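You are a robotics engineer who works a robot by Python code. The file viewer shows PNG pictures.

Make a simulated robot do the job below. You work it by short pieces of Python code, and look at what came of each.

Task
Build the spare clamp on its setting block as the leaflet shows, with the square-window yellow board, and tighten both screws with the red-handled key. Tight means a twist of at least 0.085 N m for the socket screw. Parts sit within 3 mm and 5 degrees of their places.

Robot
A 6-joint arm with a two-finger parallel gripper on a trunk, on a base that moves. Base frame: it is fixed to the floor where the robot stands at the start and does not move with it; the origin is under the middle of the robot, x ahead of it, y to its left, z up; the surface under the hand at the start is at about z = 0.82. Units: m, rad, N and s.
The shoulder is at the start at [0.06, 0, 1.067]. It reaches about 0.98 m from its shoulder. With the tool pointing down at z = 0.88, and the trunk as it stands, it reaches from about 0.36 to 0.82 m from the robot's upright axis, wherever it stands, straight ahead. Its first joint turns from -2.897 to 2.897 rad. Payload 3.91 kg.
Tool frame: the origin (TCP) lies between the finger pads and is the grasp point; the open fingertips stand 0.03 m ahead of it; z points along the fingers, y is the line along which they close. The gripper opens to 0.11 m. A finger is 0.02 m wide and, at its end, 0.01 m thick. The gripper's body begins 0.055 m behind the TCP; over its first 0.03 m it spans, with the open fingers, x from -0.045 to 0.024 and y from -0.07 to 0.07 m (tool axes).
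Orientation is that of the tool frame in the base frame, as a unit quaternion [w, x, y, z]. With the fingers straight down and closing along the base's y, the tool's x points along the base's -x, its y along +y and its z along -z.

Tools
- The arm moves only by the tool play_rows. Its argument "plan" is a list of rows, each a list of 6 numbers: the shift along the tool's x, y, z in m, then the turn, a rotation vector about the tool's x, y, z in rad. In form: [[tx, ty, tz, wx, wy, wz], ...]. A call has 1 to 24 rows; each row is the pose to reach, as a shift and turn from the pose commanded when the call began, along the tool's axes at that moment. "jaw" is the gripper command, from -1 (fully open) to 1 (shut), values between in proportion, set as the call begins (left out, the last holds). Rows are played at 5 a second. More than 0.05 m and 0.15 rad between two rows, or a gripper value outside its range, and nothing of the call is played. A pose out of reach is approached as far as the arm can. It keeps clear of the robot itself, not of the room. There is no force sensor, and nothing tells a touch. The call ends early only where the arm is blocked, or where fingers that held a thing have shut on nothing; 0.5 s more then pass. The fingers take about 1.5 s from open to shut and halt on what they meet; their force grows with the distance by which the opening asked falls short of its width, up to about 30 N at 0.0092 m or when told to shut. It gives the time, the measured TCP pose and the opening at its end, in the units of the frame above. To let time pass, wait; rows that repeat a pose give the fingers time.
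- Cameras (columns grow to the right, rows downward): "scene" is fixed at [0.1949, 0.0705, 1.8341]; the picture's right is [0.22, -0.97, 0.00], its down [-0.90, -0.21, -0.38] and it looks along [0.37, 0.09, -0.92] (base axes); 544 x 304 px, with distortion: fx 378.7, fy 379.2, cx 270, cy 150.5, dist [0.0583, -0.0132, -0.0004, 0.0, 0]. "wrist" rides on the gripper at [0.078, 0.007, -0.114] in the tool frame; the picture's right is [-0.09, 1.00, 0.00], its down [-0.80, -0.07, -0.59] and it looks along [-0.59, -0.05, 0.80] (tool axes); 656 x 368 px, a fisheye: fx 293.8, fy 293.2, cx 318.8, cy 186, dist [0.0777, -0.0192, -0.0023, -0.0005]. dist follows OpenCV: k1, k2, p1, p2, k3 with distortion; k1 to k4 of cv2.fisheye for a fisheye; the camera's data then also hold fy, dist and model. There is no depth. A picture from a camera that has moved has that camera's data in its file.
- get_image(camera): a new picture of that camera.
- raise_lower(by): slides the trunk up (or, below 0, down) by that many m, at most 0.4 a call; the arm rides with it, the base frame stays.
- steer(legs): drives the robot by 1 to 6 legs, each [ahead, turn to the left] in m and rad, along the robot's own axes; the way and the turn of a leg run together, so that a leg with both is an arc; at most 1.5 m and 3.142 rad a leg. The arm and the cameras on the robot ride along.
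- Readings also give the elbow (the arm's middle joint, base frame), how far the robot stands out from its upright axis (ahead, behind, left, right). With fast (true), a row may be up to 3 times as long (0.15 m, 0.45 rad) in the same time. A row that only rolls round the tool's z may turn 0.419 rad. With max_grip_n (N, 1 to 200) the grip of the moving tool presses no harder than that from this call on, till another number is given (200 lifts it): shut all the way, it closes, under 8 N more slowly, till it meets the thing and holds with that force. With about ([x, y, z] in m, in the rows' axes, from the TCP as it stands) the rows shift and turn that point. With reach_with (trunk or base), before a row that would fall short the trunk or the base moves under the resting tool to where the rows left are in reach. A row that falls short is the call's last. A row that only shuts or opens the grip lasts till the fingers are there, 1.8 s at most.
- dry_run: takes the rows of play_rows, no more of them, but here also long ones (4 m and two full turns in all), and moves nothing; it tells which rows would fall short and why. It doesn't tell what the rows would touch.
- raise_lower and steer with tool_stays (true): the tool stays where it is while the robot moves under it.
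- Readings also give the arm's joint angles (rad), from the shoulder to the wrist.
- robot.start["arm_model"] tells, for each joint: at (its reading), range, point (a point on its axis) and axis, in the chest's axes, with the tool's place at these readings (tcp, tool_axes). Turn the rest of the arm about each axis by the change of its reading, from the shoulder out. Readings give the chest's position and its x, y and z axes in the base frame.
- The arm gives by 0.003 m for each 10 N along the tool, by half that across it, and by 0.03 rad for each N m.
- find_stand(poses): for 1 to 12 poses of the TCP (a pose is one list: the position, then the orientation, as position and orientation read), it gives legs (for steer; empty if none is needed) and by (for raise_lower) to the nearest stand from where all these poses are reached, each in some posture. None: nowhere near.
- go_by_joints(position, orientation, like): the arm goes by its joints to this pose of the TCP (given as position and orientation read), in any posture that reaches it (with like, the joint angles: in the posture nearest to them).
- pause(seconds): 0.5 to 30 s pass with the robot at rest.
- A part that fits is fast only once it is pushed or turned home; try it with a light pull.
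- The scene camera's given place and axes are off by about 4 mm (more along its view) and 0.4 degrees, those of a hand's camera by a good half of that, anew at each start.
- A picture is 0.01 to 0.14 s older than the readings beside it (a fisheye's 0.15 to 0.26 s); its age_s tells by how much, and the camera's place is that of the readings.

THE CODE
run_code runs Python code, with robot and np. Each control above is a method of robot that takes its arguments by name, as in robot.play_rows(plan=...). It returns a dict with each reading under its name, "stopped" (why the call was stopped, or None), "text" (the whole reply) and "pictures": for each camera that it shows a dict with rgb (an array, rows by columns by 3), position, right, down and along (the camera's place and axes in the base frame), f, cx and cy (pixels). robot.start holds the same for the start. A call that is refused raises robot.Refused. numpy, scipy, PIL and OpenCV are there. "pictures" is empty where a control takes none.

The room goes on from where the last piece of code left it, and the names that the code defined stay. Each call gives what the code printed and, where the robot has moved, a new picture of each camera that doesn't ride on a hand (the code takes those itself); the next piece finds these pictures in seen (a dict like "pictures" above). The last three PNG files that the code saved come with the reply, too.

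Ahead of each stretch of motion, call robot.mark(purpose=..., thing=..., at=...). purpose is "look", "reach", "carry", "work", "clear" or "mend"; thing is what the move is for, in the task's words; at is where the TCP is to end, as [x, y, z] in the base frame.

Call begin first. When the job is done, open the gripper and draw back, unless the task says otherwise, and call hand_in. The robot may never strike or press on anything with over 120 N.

Request:
begin()

```text
The code runs in /workdir/runs/start0.
clock: 0.0
position: [0.3981, -0.2805, 1.1161]
orientation: [0.0, 0.0, 1.0, 0.0]
gripper_width: 0.11
joint angles: [0.691, 0.14, 0.0, 1.908, 0.0, 1.094, -0.691]
elbow: [0.1333, -0.0606, 1.4541]
trunk travel left (down, up): [-0.492, 0.118]
robot x, y, heading: [0.0023, -0.0024, -0.001]
stands out: [0.455, 0.26, 0.263, 0.35]
chest position: [-0.0003, 0.001, 1.0664]
chest axes: [[1.0, 0.0, -0.0001], [0.0, 1.0, 0.0], [0.0001, 0.0, 1.0]]
at 0 s; pictures: scene
```

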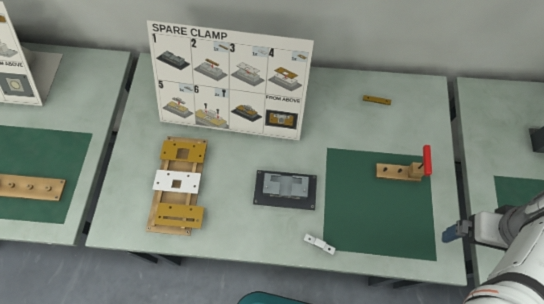

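```python
import cv2, numpy as np
from PIL import Image
print(robot.start.keys())
print(robot.start['arm_model'])
s=robot.get_image(camera='scene'); w=robot.get_image(camera='wrist')
print(s['text']); print(w['text'])
S=s['pictures']['scene']; W=w['pictures']['wrist']
print({k:v for k,v in S.items() if k!='rgb'}); print({k:v for k,v in W.items() if k!='rgb'})
def save(im,name,box=None,k=3):
    if box is not None: im=im[box[1]:box[3],box[0]:box[2]]
    im=cv2.resize(im,None,fx=k,fy=k,interpolation=cv2.INTER_CUBIC)
    Image.fromarray(im).save(name)
save(S['rgb'],'s.png'); save(W['rgb'],'w.png',k=2); save(S['rgb'],'l.png',(140,10,320,150),8)
```

```text
dict_keys(['stopped', 'text', 'clock', 'position', 'orientation', 'gripper_width', 'joint angles', 'elbow', 'trunk travel left (down, up)', 'robot x, y, heading', 'stands out', 'chest position', 'chest axes', 'pictures', 'arm_model'])
{'at': [0.69167, 0.13945, 0.0, 1.90817, -0.00017, 1.09397, -0.69167], 'range': [[-2.86234, 2.86234], [-1.46608, 2.05949], [0.0, 0.0], [0.03491, 2.56563], [-2.86234, 2.86234], [-2.00713, 2.00713], [-3.00197, 3.00197]], 'point': [[0.0599, 0.0, -0.1598], [0.0599, 0.0, 0.0002], [0.0728, -0.0106, 0.119], [0.1315, -0.0593, 0.391], [0.2259, -0.1375, 0.3703], [0.3981, -0.2801, 0.2548], [0.3981, -0.2801, 0.1848]], 'axis': [[0.0001, 0.0, -1.0], [0.6379, 0.7701, 0.0], [0.0, 0.0, 0.0], [0.6379, 0.7701, 0.0], [0.6843, -0.5667, -0.4589], [0.6379, 0.7702, 0.0], [0.0001, -0.0001, -1.0]], 'slides': [False, False, False, False, False, False, False], 'tcp': [0.3981, -0.2801, 0.0498], 'tool_axes': [[-1.0, 0.0, -0.0001], [0.0, 1.0, -0.0001], [0.0001, -0.0001, -1.0]]}
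taken
taken
{'position': array([0.1949, 0.0705, 1.8341]), 'right': array([ 0.2228, -0.9749,  0.    ]), 'down': array([-0.9006, -0.2058, -0.3828]), 'along': array([ 0.3732,  0.0853, -0.9238]), 'f': 378.7, 'cx': 270.0, 'cy': 150.5, 'fy': 379.2, 'dist': array([ 0.0583, -0.0132, -0.0004,  0.    ,  0.    ]), 'model': 'radial', 'age_s': 0.088}
{'position': array([ 0.3212, -0.2726,  1.2294]), 'right': array([8.830e-02, 9.961e-01, 9.000e-04]), 'down': array([ 0.8011, -0.0715,  0.5942]), 'along': array([ 0.592 , -0.0518, -0.8042]), 'f': 293.8, 'cx': 318.8, 'cy': 186.0, 'fy': 293.2, 'dist': array([ 0.0777, -0.0192, -0.0023, -0.0005]), 'model': 'fisheye', 'age_s': 0.241}
at 0 s; pictures: s.png, w.png, l.png
```

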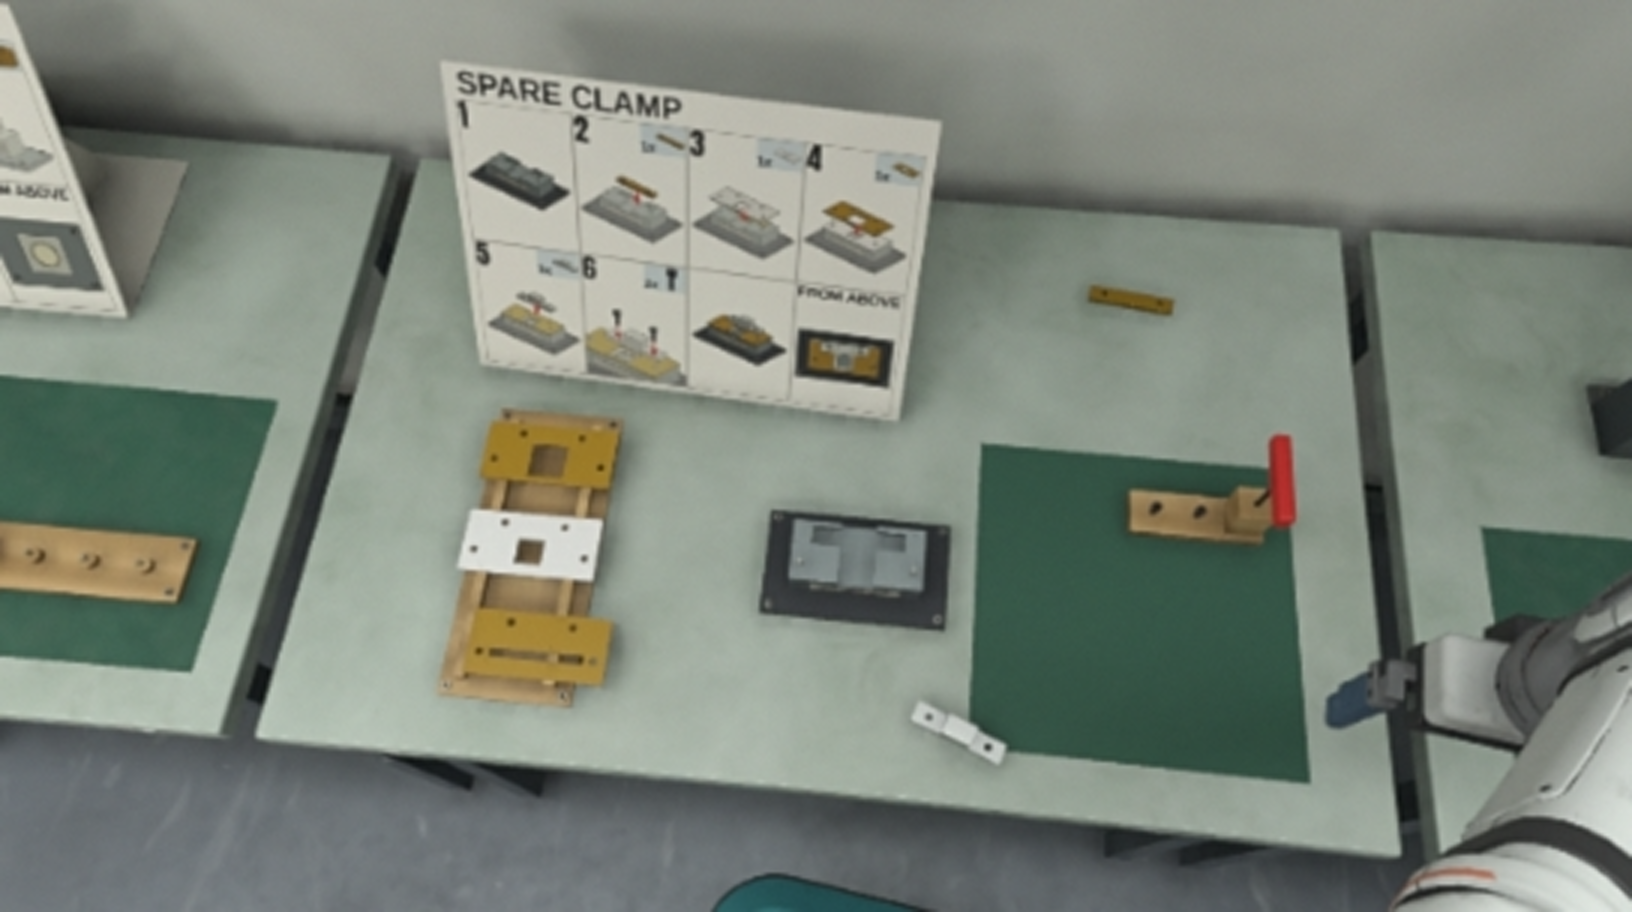

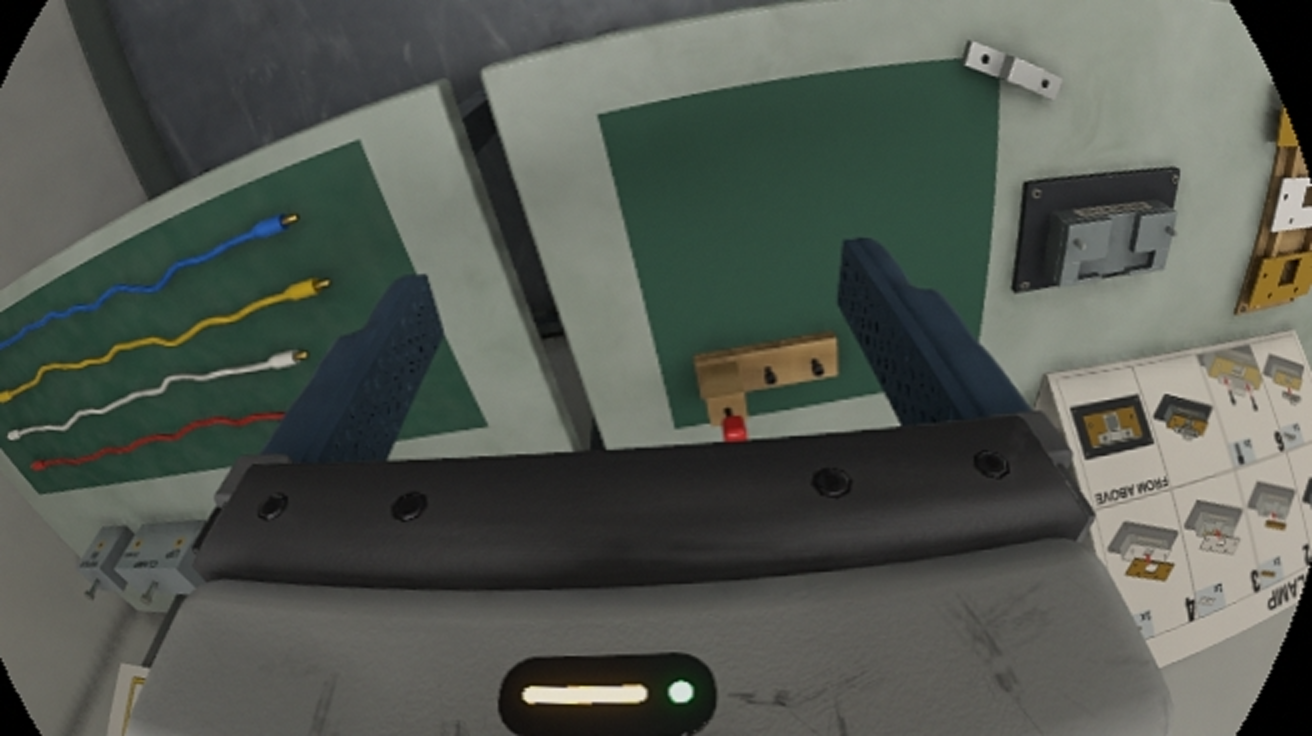

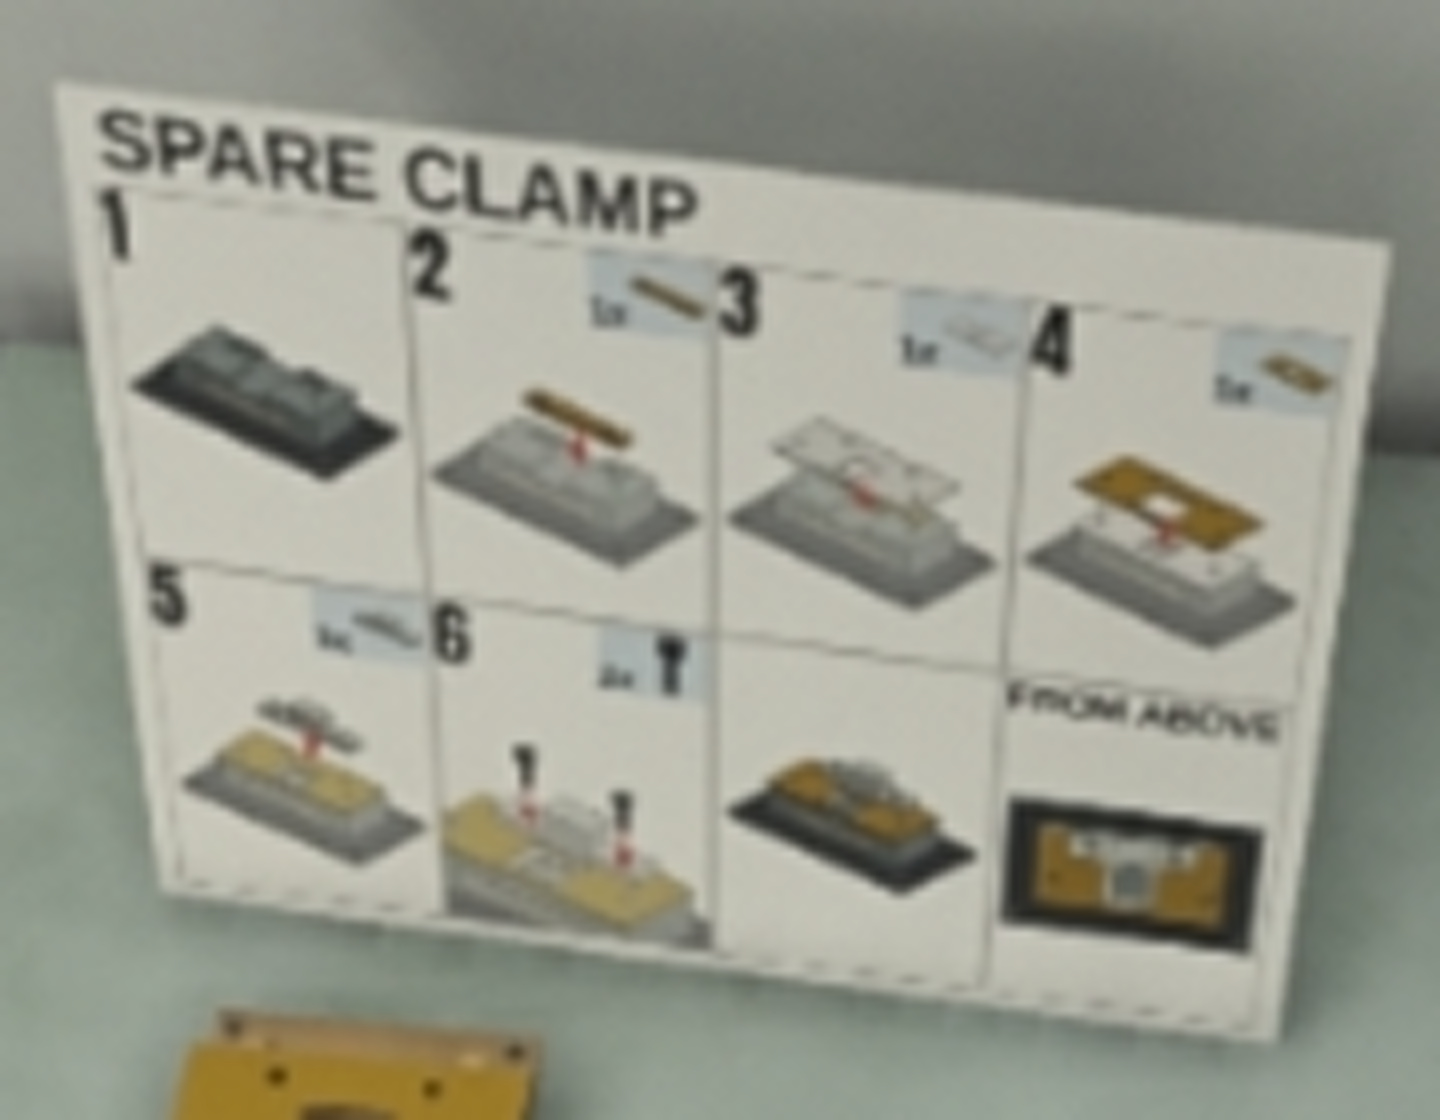

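```python
from scipy.spatial.transform import Rotation as Rot
def K(c): return np.array([[c['f'],0,c['cx']],[0,c['fy'],c['cy']],[0,0,1.]])
def Rc(c): return np.stack([c['right'],c['down'],c['along']],1)
def ray(c,uv):
    p=np.array(uv,float).reshape(-1,1,2)
    if c['model']=='fisheye': n=cv2.fisheye.undistortPoints(p,K(c),np.array(c['dist']).reshape(4,1))
    else: n=cv2.undistortPoints(p,K(c),np.array(c['dist']))
    n=n.reshape(-1,2); d=np.c_[n,np.ones(len(n))]@Rc(c).T
    return d/np.linalg.norm(d,axis=1,keepdims=True)
def onz(c,uv,z):
    d=ray(c,uv); o=np.array(c['position']); t=(z-o[2])/d[:,2]
    return (o+d*t[:,None]).squeeze()
def proj(c,P):
    P=np.array(P,float).reshape(-1,3); q=(P-c['position'])@Rc(c)
    if c['model']=='fisheye':
        r=np.hypot(q[:,0],q[:,1]); th=np.arctan2(r,q[:,2]); k=c['dist']
        td=th*(1+k[0]*th**2+k[1]*th**4+k[2]*th**6+k[3]*th**8); s=td/np.maximum(r,1e-12)
        return np.c_[c['f']*q[:,0]*s+c['cx'],c['fy']*q[:,1]*s+c['cy']]
    return cv2.projectPoints(q.reshape(-1,1,3),np.zeros(3),np.zeros(3),K(c),np.array(c['dist']))[0].reshape(-1,2)
def tri(obs):
    A=np.zeros((3,3)); b=np.zeros(3)
    for c,uv in obs:
        d=ray(c,uv)[0]; M=np.eye(3)-np.outer(d,d); A+=M; b+=M@c['position']
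    P=np.linalg.solve(A,b)
    return P,[np.round(proj(c,P)[0]-uv,2) for c,uv in obs]
def ortho(c,cx,cy,z,hx,hy,res=0.0002,name=None,grid=0.01):
    # picture up = +x, right = -y
    xs=cx+hx-np.arange(int(2*hx/res))*res; ys=cy+hy-np.arange(int(2*hy/res))*res
    X,Y=np.meshgrid(xs,ys,indexing='ij'); P=np.stack([X,Y,np.full_like(X,z)],-1).reshape(-1,3)
    if c['model']=='fisheye': uv=proj(c,P)
    else:
        q=(P-c['position'])@Rc(c); x=q[:,0]/q[:,2]; y=q[:,1]/q[:,2]; r2=x*x+y*y; k=c['dist']
        f=1+k[0]*r2+k[1]*r2**2+k[4]*r2**3
        uv=np.c_[c['f']*(x*f+2*k[2]*x*y+k[3]*(r2+2*x*x))+c['cx'],c['fy']*(y*f+k[2]*(r2+2*y*y)+2*k[3]*x*y)+c['cy']]
    uv=uv.reshape(len(xs),len(ys),2).astype(np.float32)
    im=cv2.remap(c['rgb'],uv[...,0],uv[...,1],cv2.INTER_CUBIC)
    if name:
        o=im.copy()
        if grid:
            for x in np.arange(np.ceil((cx-hx)/grid),np.floor((cx+hx)/grid)+1)*grid:
                r=int(round((cx+hx-x)/res)); cv2.line(o,(0,r),(12,r),(255,0,0),1); cv2.putText(o,'%d'%round(x*1000),(14,r+4),0,0.4,(255,0,0),1)
                for y in np.arange(np.ceil((cy-hy)/grid),np.floor((cy+hy)/grid)+1)*grid:
                    cv2.circle(o,(int(round((cy+hy-y)/res)),r),1,(255,0,0),-1)
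            for y in np.arange(np.ceil((cy-hy)/grid),np.floor((cy+hy)/grid)+1)*grid:
                q=int(round((cy+hy-y)/res)); cv2.line(o,(q,0),(q,12),(255,0,0),1); cv2.putText(o,'%d'%round(y*1000),(q-12,24),0,0.4,(255,0,0),1)
        Image.fromarray(o).save(name)
    return im
np.set_printoptions(precision=4,suppress=True,linewidth=150)
S0,W0=S,W
def u3(x,y,k=3): return ((x+.5)/k-.5,(y+.5)/k-.5)
for n,a,b in [('matcorner',(1309,781),(598,115)),('saddle h1',(988,747),(985,59)),('saddle h2',(929,717),(1045,84)),('base scr',(937,620),(1036,193)),('base scr2',(767,604),(1175,177)),('base scr3',(944,531),(1025,285)),('screw1',(1157,507),(818,371)),('screw2',(1201,511),(771,379)),('tablecorner',(1400,855),(482,70))]:
    print(n,*tri([(S0,u3(*a)),(W0,u3(*b,2))]))
ortho(S0,0.6,0.05,0.82,0.3,0.42,0.0006,'o.png',0.05)
save(W0['rgb'][::-1,::-1],'w2.png',(0,30,170,360),5)
```

```text
matcorner [ 0.3966 -0.3041  0.8536] [array([-0.01,  0.22]), array([0.03, 0.46])]
saddle h1 [ 0.3651 -0.0444  0.8454] [array([ 0.01, -0.14]), array([ 0.01, -0.22])]
saddle h2 [0.3788 0.0086 0.8443] [array([ 0.03, -0.2 ]), array([ 0.02, -0.32])]
base scr [0.4626 0.0172 0.8452] [array([-0.02,  0.05]), array([0.  , 0.14])]
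base scr2 [0.4431 0.1677 0.8433] [array([-0.07,  0.2 ]), array([-0.01,  0.36])]
base scr3 [0.5435 0.0264 0.8473] [array([-0.25,  0.5 ]), array([-0.22,  0.95])]
screw1 [ 0.6028 -0.1549  0.8644] [array([-0.39,  0.43]), array([-0.42,  0.94])]
screw2 [ 0.6074 -0.193   0.8647] [array([-0.51,  0.49]), array([-0.56,  1.1 ])]
tablecorner [ 0.3549 -0.3679  0.8712] [array([-0.21, -0.77]), array([-0.71, -1.22])]
at 0 s; pictures: o.png, w2.png
```

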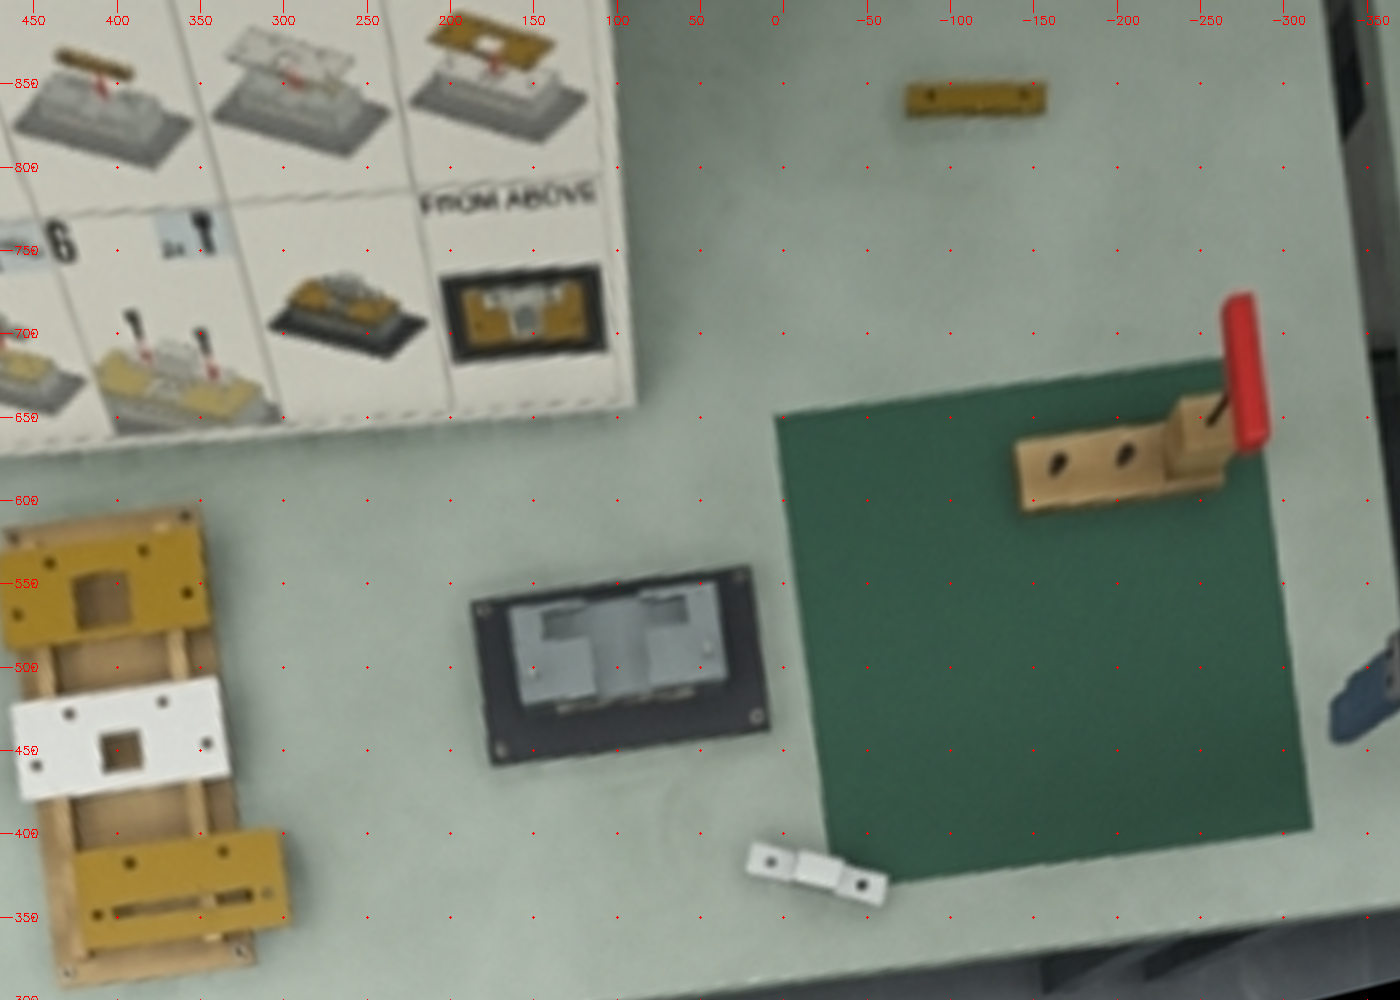

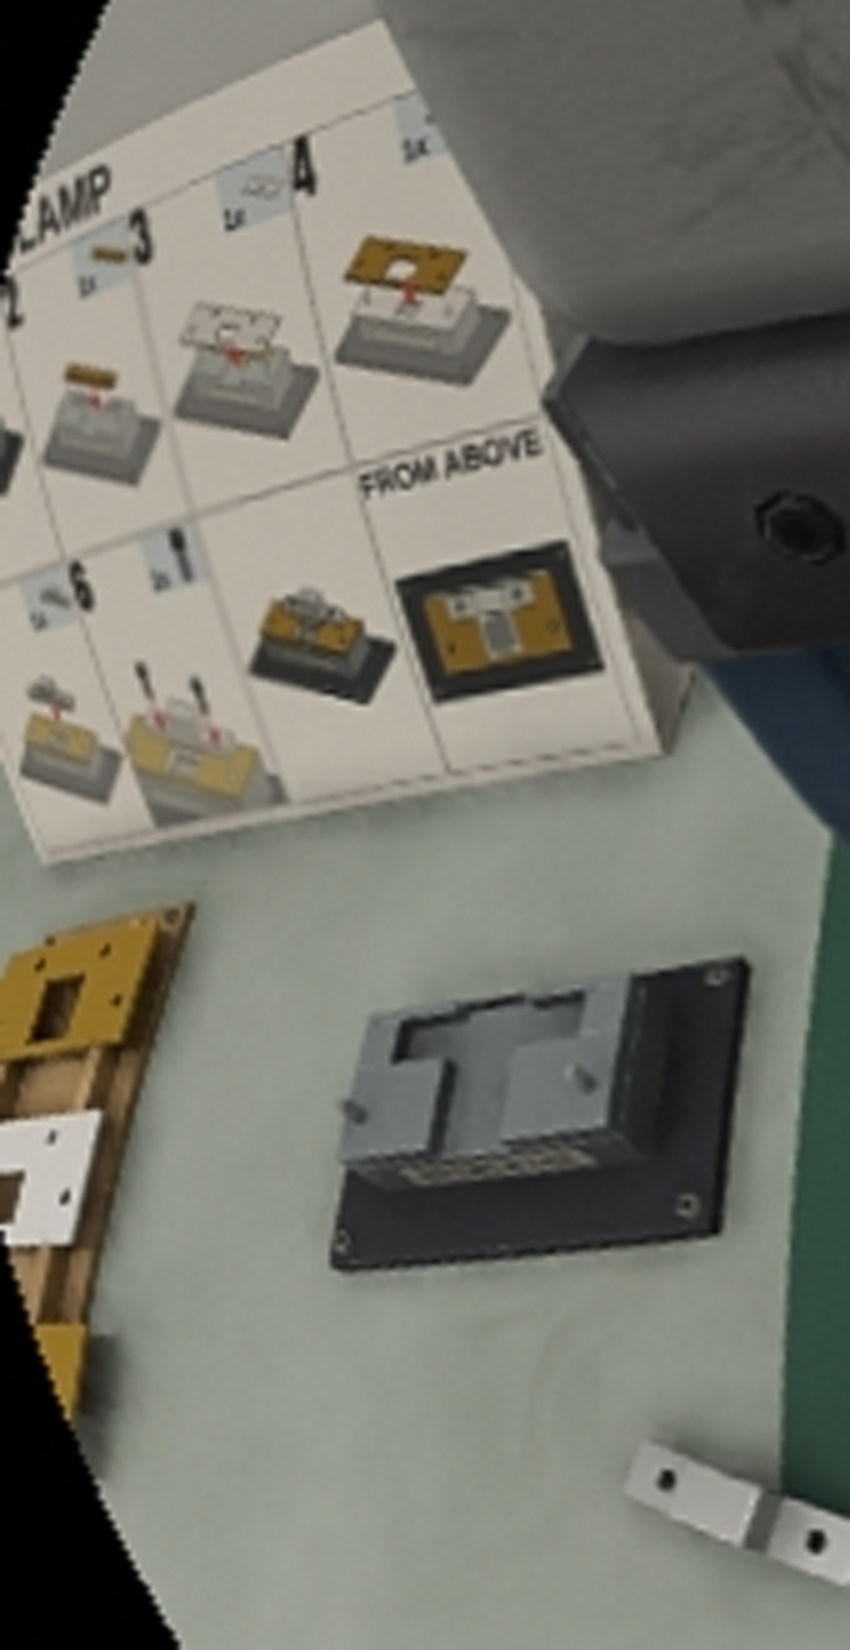

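```python
def Rdown(yaw):  # yaw 0: start orientation
    return Rot.from_euler('z',yaw).as_matrix()@np.diag([-1.,1,-1])
def quat(R):
    q=Rot.from_matrix(R).as_quat(); return [float(q[3]),float(q[0]),float(q[1]),float(q[2])]
def Rq(q): return Rot.from_quat([q[1],q[2],q[3],q[0]]).as_matrix()
def pose(p,yaw): return [float(v) for v in p]+quat(Rdown(np.radians(yaw)))
P=dict(strip=pose((0.838,-0.115,0.853),90),block=pose((0.52,0.10,0.88),97),white=pose((0.45,0.39,0.87),97),yel=pose((0.535,0.40,0.87),97),sad=pose((0.375,-0.02,0.855),76),scr=pose((0.61,-0.2,0.88),97),key=pose((0.61,-0.245,1.05),7))
for k,v in P.items(): print(k,robot.find_stand(poses=[v])['text'])
print(robot.find_stand(poses=list(P.values()))['text'])
for z in (0.2,0.3,0.4,0.6): print(onz(S0,u3(775,875),z))
print(onz(S0,[u3(258,737),u3(1400,855),u3(1340,230)],0.82))
save(S0['rgb'],'a.png',(350,80,450,200),10)
save(S0['rgb'],'b.png',(130,125,340,304),7)
save(W0['rgb'],'c.png',(330,10,610,230),5)
```

```text
strip legs: [[0.225, 0.0]]
by: 0.1
block legs: []
by: 0.0
white legs: []
by: 0.0
yel legs: []
by: 0.0
sad legs: []
by: 0.0
scr legs: []
by: 0.0
key legs: []
by: 0.1
legs: [[0.0, 0.983], [0.2704, 0.0], [0.0, -0.983]]
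by: 0.1
[0.2473 0.132  0.2   ]
[0.2441 0.1282 0.3   ]
[0.2409 0.1245 0.4   ]
[0.2345 0.117  0.6   ]
[[ 0.2393  0.5704  0.82  ]
 [ 0.3618 -0.3918  0.82  ]
 [ 0.9694 -0.3146  0.82  ]]
at 0 s; pictures: scene, a.png, b.png, c.png
```

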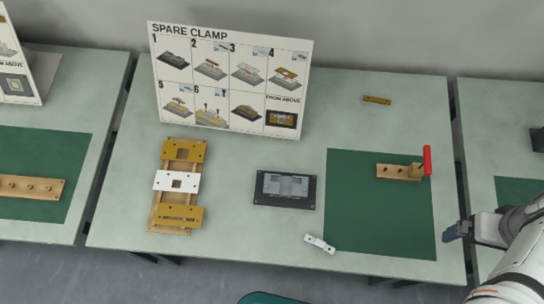

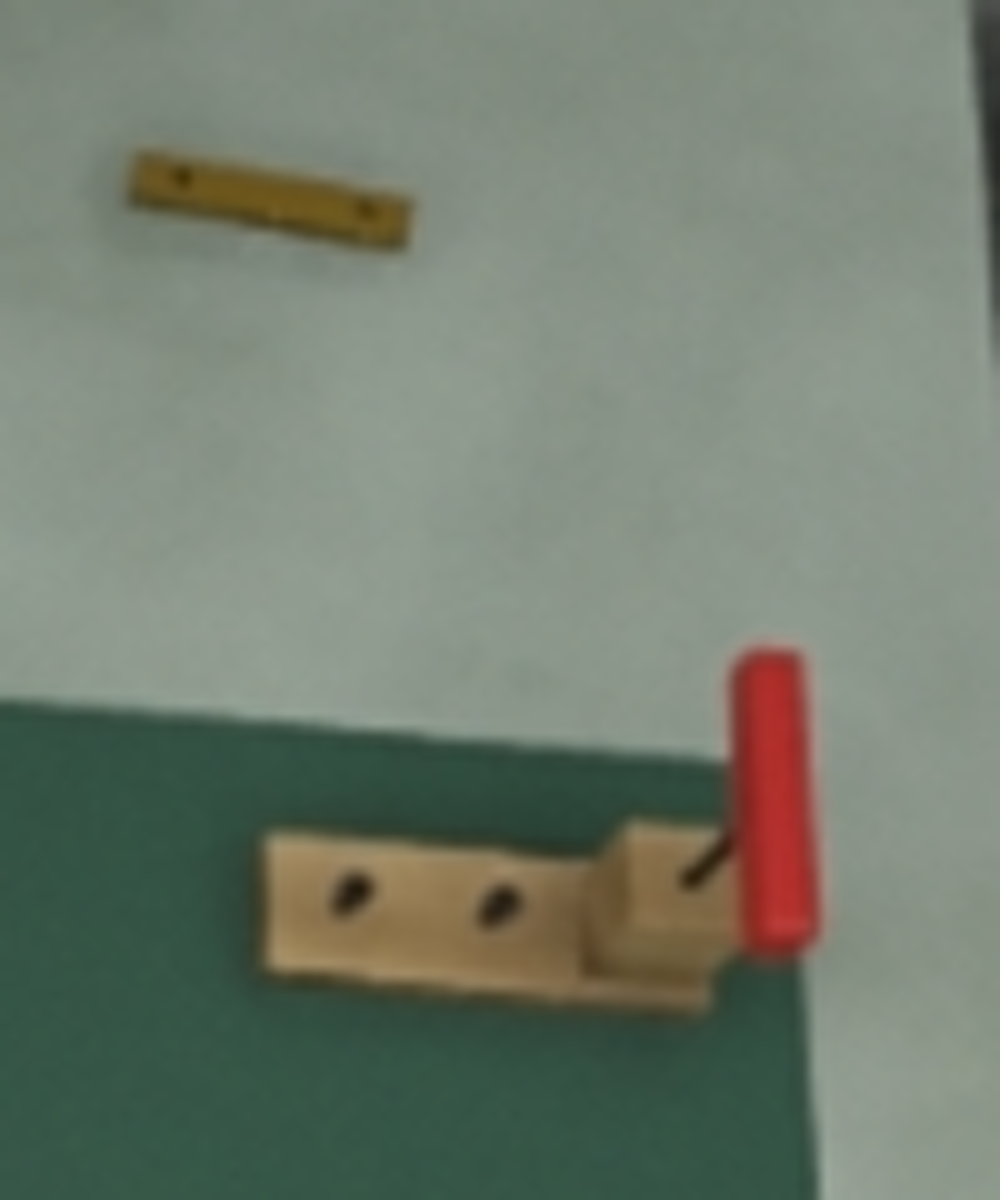

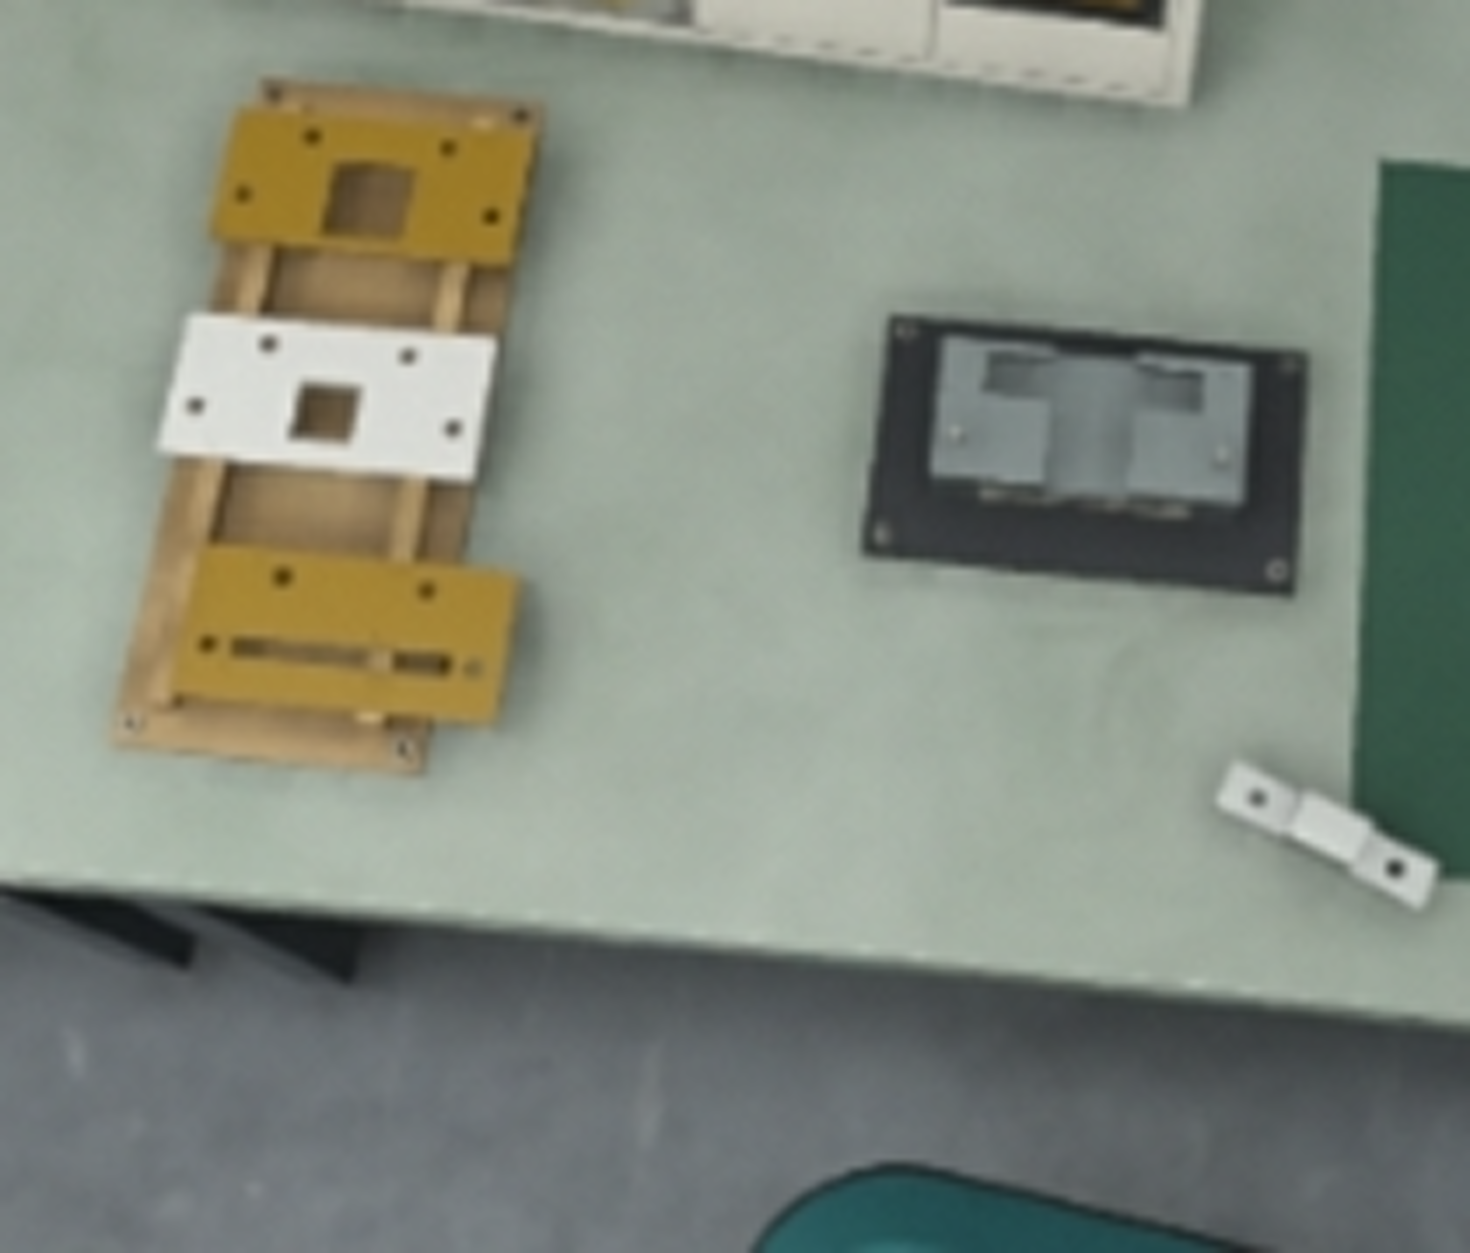

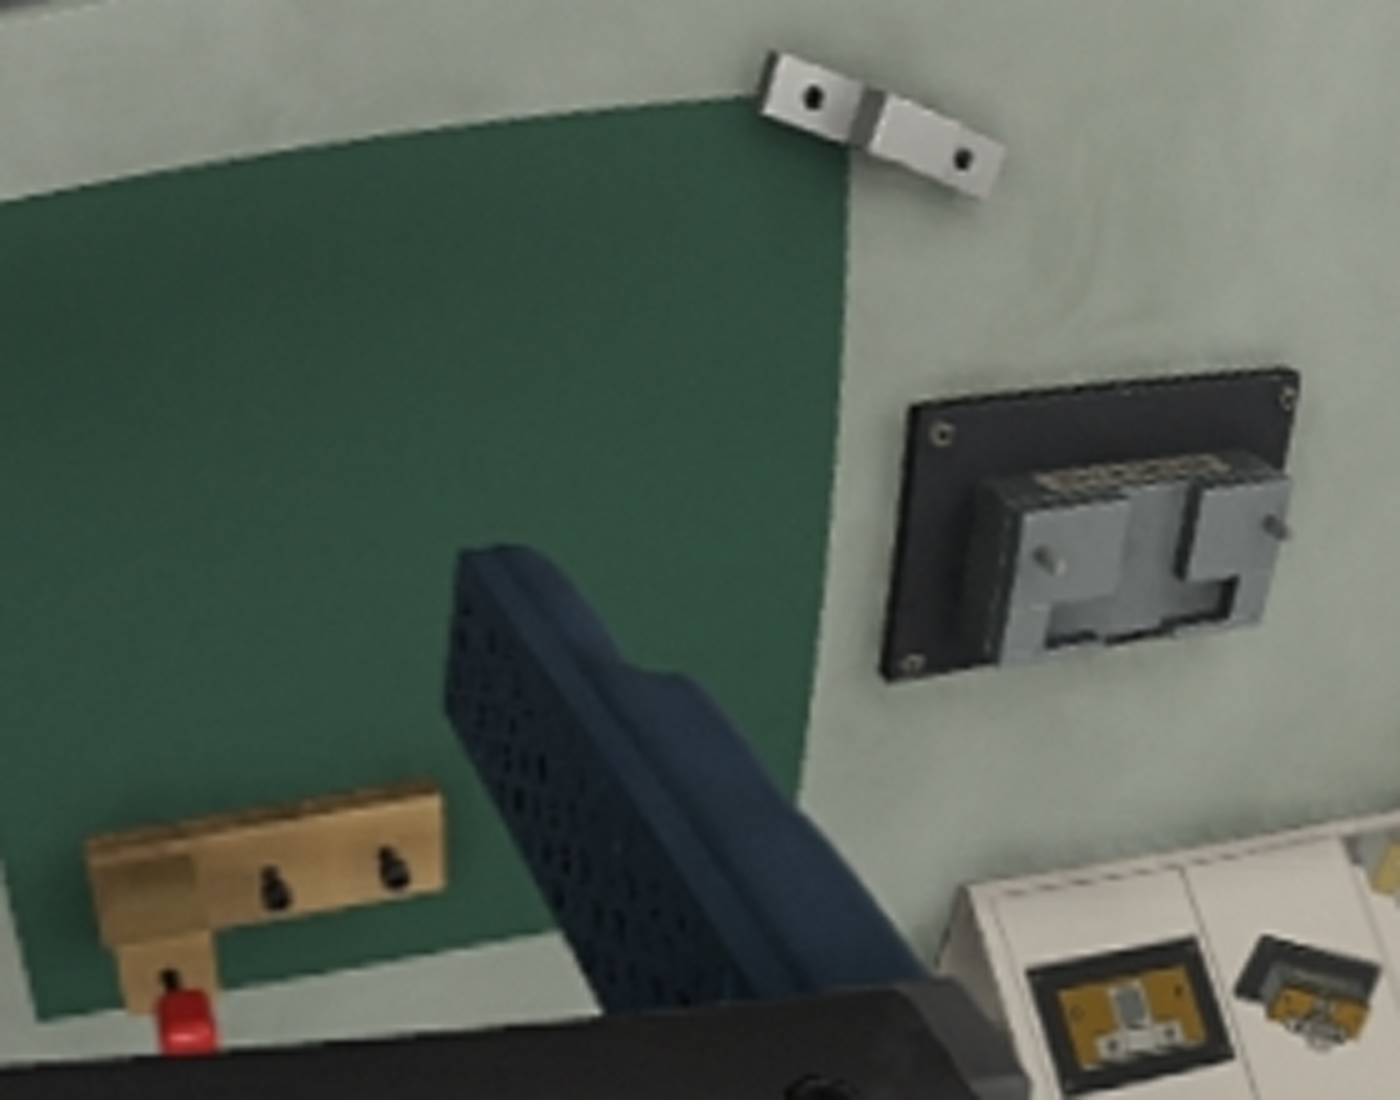

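```python
print(onz(S0,[u3(1108,857),u3(1182,863),u3(470,787),u3(541,795)],0.0))
cur_p=np.array(robot.start['position']); cur_R=Rq(robot.start['orientation'])
def row(p,R,p0=None,R0=None):
    p0=cur_p if p0 is None else p0; R0=cur_R if R0 is None else R0
    return [float(v) for v in np.r_[R0.T@(np.array(p)-p0),Rot.from_matrix(R0.T@R).as_rotvec()]]
for x in (0.80,0.81,0.82,0.838):
    for z in (0.853,0.95):
        print(x,z,robot.dry_run(plan=[row((x,-0.115,z),Rdown(np.pi/2))])['text'])
for x in (0.30,0.32,0.34,0.36):
    print(x,robot.dry_run(plan=[row((x,-0.02,0.95),Rdown(1.3)),row((x,-0.02,0.855),Rdown(1.3))])['text'])
```

```text
[[ 0.3921 -0.3443  0.    ]
 [ 0.4094 -0.4528  0.    ]
 [ 0.2738  0.6289  0.    ]
 [ 0.2861  0.5187  0.    ]]
0.8 0.853 every row is in reach
0.8 0.95 every row is in reach
0.81 0.853 every row is in reach
0.81 0.95 every row is in reach
0.82 0.853 every row is in reach
0.82 0.95 every row is in reach
0.838 0.853 would fall short: row 1 (row 1: the arm is stretched; short by 0.016 m and 0.052 rad; no clear posture reaches the last pose from here; it does with the base 0.1 m ahead and 0.0 to the left; it does with the tool turned by [0.0, -0.524, 0.0] rad about the base axes; with reach_with the robot looks for a place from which the rows are in reach)
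0.838 0.95 would fall short: row 1 (row 1: the arm is stretched; short by 0.022 m and 0.07 rad; no clear posture reaches the last pose from here; it does with the base 0.1 m ahead and 0.0 to the left; it does with the tool turned by [0.0, -0.524, 0.0] rad about the base axes; with reach_with the robot looks for a place from which the rows are in reach)
0.3 would fall short: row 1, 2 (row 1: joint 3 at its end (1 is at the shoulder); short by 0.06 m and 0.244 rad; the last pose is in reach with the trunk moved by -0.2 m; with reach_with the robot looks for a place from which the rows are in reach)
0.32 would fall short: row 1, 2 (row 1: joint 3 at its end (1 is at the shoulder); short by 0.036 m and 0.14 rad; the last pose is in reach with the trunk moved by -0.15 m; with reach_with the robot looks for a place from which the rows are in reach)
0.34 would fall short: row 2 (row 2: joint 3 at its end (1 is at the shoulder); short by 0.091 m and 0.0 rad; the last pose is in reach with the trunk moved by -0.1 m; with reach_with the robot looks for a place from which the rows are in reach)
0.36 every row is in reach
at 0 s; pictures: scene
```

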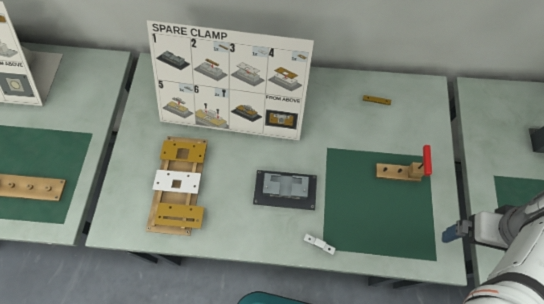

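```python
LOG=[]; PICS={}
def snap(name,show=True,k=2):
    r=robot.get_image(camera='wrist'); c=r['pictures']['wrist']; c['cmd_p']=cur_p.copy(); c['cmd_R']=cur_R.copy(); c['last']=LOG[-1] if LOG else None
    PICS[name]=c
    if show: save(c['rgb'],name+'.png',k=k)
    return c
def rep(r):
    d={k:v for k,v in r.items() if k!='pictures'}; d['cmd_p']=cur_p.copy(); d['cmd_R']=cur_R.copy(); LOG.append(d)
    e=Rot.from_matrix(Rq(r['orientation'])@cur_R.T).as_rotvec()
    print('t',r['clock'],'stop',r['stopped'],'pos',r['position'],'cmd',cur_p,'roterr',e,'w',r['gripper_width'],'j',r['joint angles'],'chest',r['chest position'])
    return r
def yaw_of(R): return np.arctan2(-R[1,0],-R[0,0])
def path(wps,v=0.2,w=0.65,blend=0.03,nmin=2,acc=0.5):
    # wps: list of (p,R); rounded polyline, eased timing
    ps=[cur_p]+[np.array(a,float) for a,b in wps]; Rs=[cur_R]+[b for a,b in wps]
    T=[0]
    for i in range(len(wps)):
        T.append(T[-1]+max(np.linalg.norm(ps[i+1]-ps[i])/v,Rot.from_matrix(Rs[i].T@Rs[i+1]).magnitude()/w,1e-3))
    T=np.array(T)
    from scipy.spatial.transform import Slerp
    sl=Slerp(T,Rot.from_matrix(np.array(Rs))); ps=np.array(ps)
    def at(t): return np.array([np.interp(t,T,ps[:,j]) for j in range(3)])
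    def atb(t):
        for i in range(1,len(T)-1):
            b=min(blend/v,(T[i]-T[i-1])/2,(T[i+1]-T[i])/2)
            if abs(t-T[i])<b:
                u=(t-T[i]+b)/(2*b); return (1-u)**2*at(T[i]-b)+2*u*(1-u)*ps[i]+u*u*at(T[i]+b)
        return at(t)
    ta=min(acc,T[-1]); tot=T[-1]+ta; n=max(nmin,int(np.ceil(tot/0.2)))
    out=[]
    for t in np.arange(1,n+1)/n*tot:
        s=t*t/(2*ta) if t<ta else (T[-1]-(tot-t)**2/(2*ta) if t>tot-ta else t-ta/2)
        s=min(max(s,0),T[-1]); out.append((atb(s),sl(s).as_matrix()))
    return out
def play(ps,**kw):
    global cur_p,cur_R
    while ps:
        ch,ps=ps[:24],ps[24:]
        r=robot.play_rows(plan=[row(p,R) for p,R in ch],**kw)
        cur_p,cur_R=np.array(ch[-1][0],float),ch[-1][1].copy(); rep(r)
        if r['stopped']: print(r['text']); break
    return r
def move(wps,v=0.2,w=0.65,blend=0.03,nmin=2,acc=0.5,**kw): return play(path(wps,v,w,blend,nmin,acc),**kw)
def jaw(width): return float(np.clip(1-2*width/0.11,-1,1))
def RD(deg): return Rdown(np.radians(deg))
W0['cmd_p']=cur_p.copy(); W0['cmd_R']=cur_R.copy(); PICS['p0']=W0
robot.mark(purpose='reach',thing='brass nut strip',at=[0.835,-0.115,0.853])
r=robot.steer(legs=[[0.05,0.0]]); print(r['text'])
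cur_p=np.array(r['position']); cur_R=Rq(r['orientation']); rep(r)
c=snap('p1',False); print(c['position'])
move([((0.63,-0.17,1.06),RD(55))],jaw=jaw(0.05))
c=snap('p2'); print(c['position'])
```

```text
clock: 1.2
position: [0.4485, -0.281, 1.1159]
orientation: [0.0, 0.0, 1.0, 0.0]
gripper_width: 0.11
joint angles: [0.691, 0.14, 0.0, 1.908, 0.0, 1.094, -0.691]
elbow: [0.1844, -0.0581, 1.457]
trunk travel left (down, up): [-0.492, 0.118]
robot x, y, heading: [0.0512, -0.0003, 0.0]
stands out: [0.455, 0.26, 0.263, 0.35]
chest position: [0.0526, -0.0, 1.0662]
chest axes: [[1.0, 0.0, -0.0005], [0.0, 1.0, 0.0], [0.0005, 0.0, 1.0]]
t 1.2 stop None pos [0.4485, -0.281, 1.1159] cmd [ 0.4485 -0.281   1.1159] roterr [0. 0. 0.] w 0.11 j [0.691, 0.14, 0.0, 1.908, 0.0, 1.094, -0.691] chest [0.0526, -0.0, 1.0662]
[ 0.3731 -0.2745  1.2291]
t 3.7 stop None pos [0.6291, -0.1714, 1.0618] cmd [ 0.63 -0.17  1.06] roterr [ 0.0018  0.0009 -0.004 ] w 0.0501 j [0.318, 0.442, 0.0, 1.635, 0.0, 1.066, -1.276] chest [0.0505, -0.0, 1.0665]
[ 0.5787 -0.2307  1.1743]
at 4 s; pictures: scene, p2.png
```

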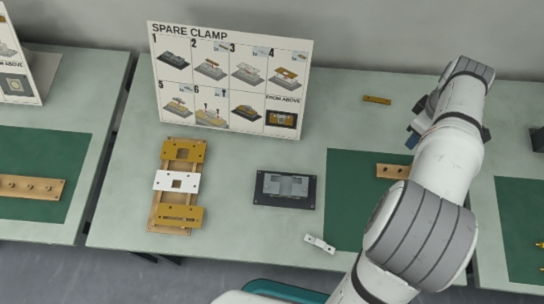

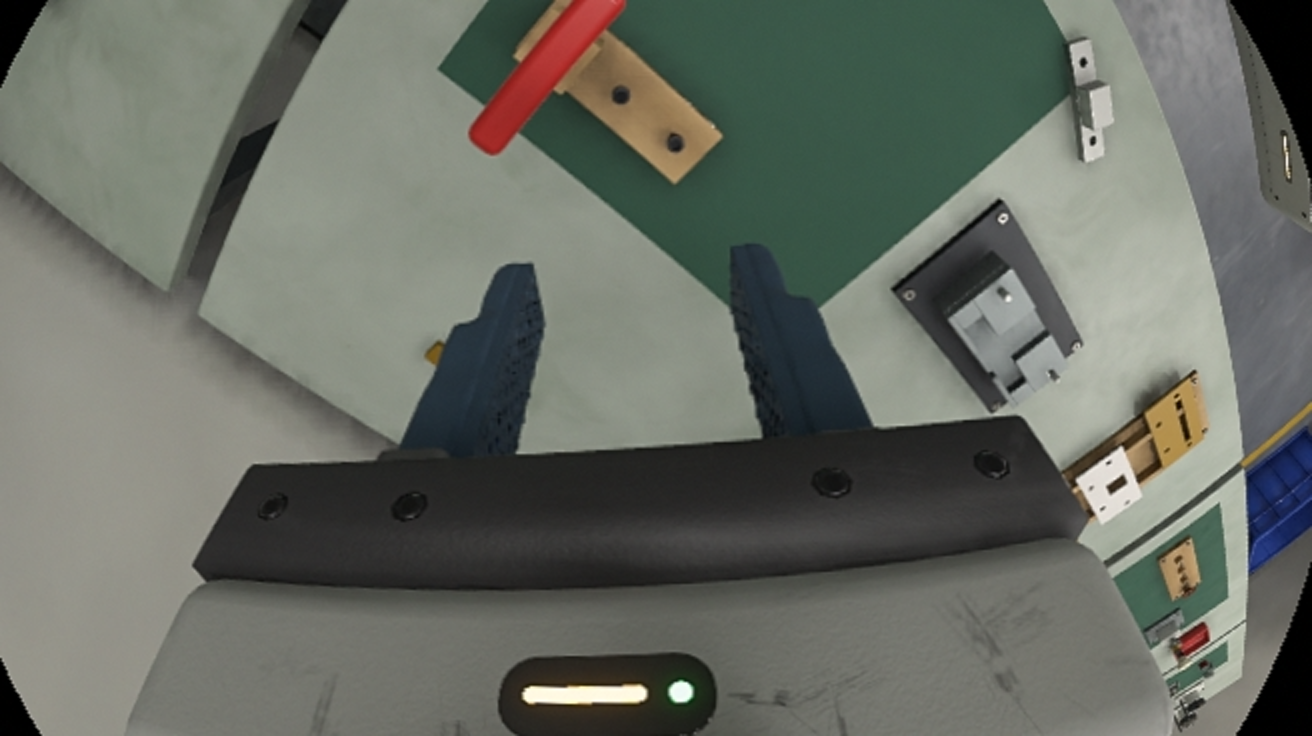

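```python
move([((0.76,-0.13,1.0),RD(82)),((0.83,-0.113,0.925),RD(90))])
c=snap('p3a',False); print(c['position'],c['age_s'])
rep(robot.pause(seconds=0.5))
c=snap('p3'); print(c['position'],c['age_s'])
def shift(a,b,box):
    f=lambda c: cv2.cvtColor(c['rgb'],cv2.COLOR_RGB2GRAY)[box[1]:box[3],box[0]:box[2]].astype(np.float32)
    return cv2.findTransformECC(f(a),f(b),np.eye(2,3,dtype=np.float32),cv2.MOTION_TRANSLATION)[1][:,2]
print(shift(PICS['p3a'],PICS['p3'],(280,0,360,170)))
```

```text
t 5.9 stop None pos [0.8313, -0.1109, 0.9251] cmd [ 0.83  -0.113  0.925] roterr [0. 0. 0.] w 0.0501 j [0.152, 1.073, 0.0, 0.855, -0.002, 1.215, -1.721] chest [0.0508, -0.0, 1.0665]
[ 0.8248 -0.1881  1.0388] 0.236
t 6.4 stop None pos [0.831, -0.1114, 0.9249] cmd [ 0.83  -0.113  0.925] roterr [ 0.      0.     -0.0028] w 0.0501 j [0.152, 1.072, 0.0, 0.857, 0.0, 1.213, -1.721] chest [0.0509, -0.0001, 1.0665]
[ 0.8245 -0.1886  1.0387] 0.246
[ 0.9436 -0.4132]
at 6 s; pictures: scene, p3.png
```

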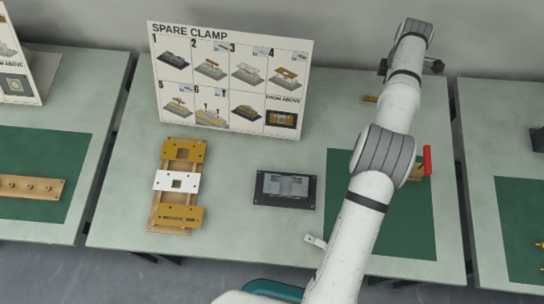

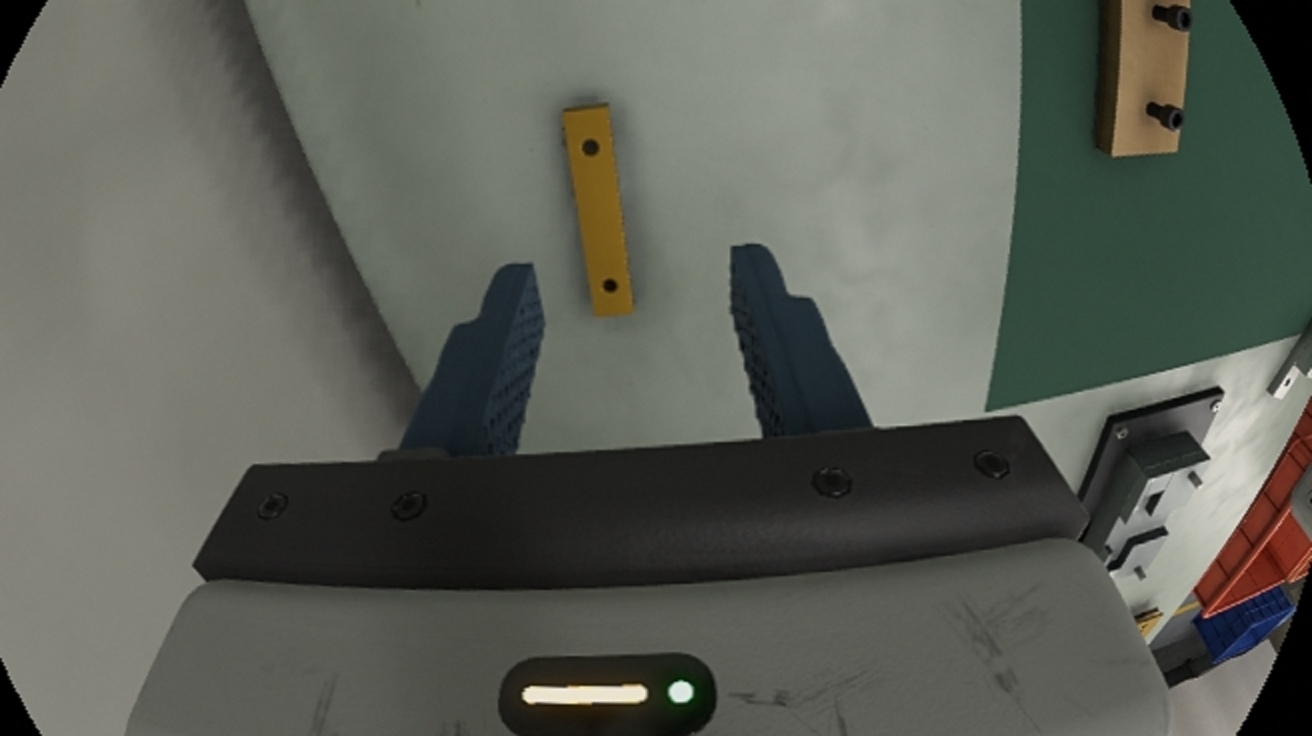

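```python
AM=robot.start['arm_model']
def fk(q):
    p=np.array(AM['tcp']); R=np.array(AM['tool_axes']).T
    for i in range(6,-1,-1):
        a=np.array(AM['axis'][i]); 
        if np.linalg.norm(a)<.5: continue
        M=Rot.from_rotvec(a/np.linalg.norm(a)*(q[i]-AM['at'][i])).as_matrix(); o=np.array(AM['point'][i])
        p=o+M@(p-o); R=M@R
    return p,R
for d in LOG:
    p,R=fk(d['joint angles']); print(p-d['cmd_p'],Rot.from_matrix(R@d['cmd_R'].T).as_rotvec(),d['orientation'],d['chest axes'],d['robot x, y, heading'])
Rm0=PICS['p0']['cmd_R'].T@Rc(PICS['p0'])
for n,c in PICS.items():
    print(n,c['cmd_R'].T@(c['position']-c['cmd_p']),Rot.from_matrix(Rc(c)@Rm0.T@c['cmd_R'].T).as_rotvec())
def montage(items,name,h=10,k=12,cols=6):
    tiles=[]
    for lab,c,uv in items:
        x0,y0=int(round(uv[0]))-h,int(round(uv[1]))-h
        M=np.array([[k,0,-x0*k+(k-1)/2],[0,k,-y0*k+(k-1)/2]],float)
        t=cv2.warpAffine(c['rgb'],M,((2*h+1)*k,)*2,flags=cv2.INTER_CUBIC)
        t=(255*(t/max(t.max(),1))**0.7).astype(np.uint8)
        q=M@np.r_[uv,1]; cv2.drawMarker(t,(int(round(q[0])),int(round(q[1]))),(255,0,0),cv2.MARKER_CROSS,10,1)
        cv2.putText(t,lab,(2,12),0,0.45,(255,0,255),1); t[-1]=255; t[:,-1]=255; tiles.append(t)
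    while len(tiles)%cols: tiles.append(np.zeros_like(tiles[0]))
    Image.fromarray(np.vstack([np.hstack(tiles[i:i+cols]) for i in range(0,len(tiles),cols)])).save(name)
save(PICS['p1']['rgb'],'p1.png',k=2)
```

```text
[-0.0501  0.0011 -1.0663] [ 0.0003  0.0001 -0.0001] [0.0, 0.0, 1.0, 0.0] [[1.0, 0.0, -0.0005], [0.0, 1.0, 0.0], [0.0005, 0.0, 1.0]] [0.0512, -0.0003, 0.0]
[-0.0506 -0.001  -1.0658] [ 0.0005  0.0012 -0.002 ] [0.0, -0.46, 0.888, 0.001] [[1.0, 0.0, 0.0001], [0.0, 1.0, -0.0001], [-0.0001, 0.0001, 1.0]] [0.0508, -0.0003, 0.0]
[-0.0495  0.0022 -1.0659] [-0.0016  0.0015 -0.0012] [0.0, -0.707, 0.707, 0.0] [[1.0, 0.0, -0.0002], [0.0, 1.0, -0.0001], [0.0002, 0.0001, 1.0]] [0.0508, -0.0003, 0.0]
[-0.0495  0.0026 -1.0659] [ 0.0001  0.0002 -0.0019] [0.0, -0.706, 0.708, 0.0] [[1.0, 0.0, -0.0003], [0.0, 1.0, 0.0], [0.0003, 0.0, 1.0]] [0.0508, -0.0003, 0.0]
p0 [ 0.0769  0.0079 -0.1133] [-0.  0.  0.]
p1 [ 0.0754  0.0065 -0.1132] [-0.0008 -0.0002  0.001 ]
p2 [ 0.0791  0.0072 -0.1143] [0.0002 0.0007 0.0007]
p3a [ 0.0751  0.0052 -0.1138] [-0.0001  0.0002 -0.0014]
p3 [ 0.0756  0.0055 -0.1137] [ 0.0004  0.0004 -0.0025]
at 6 s; pictures: p1.png
```

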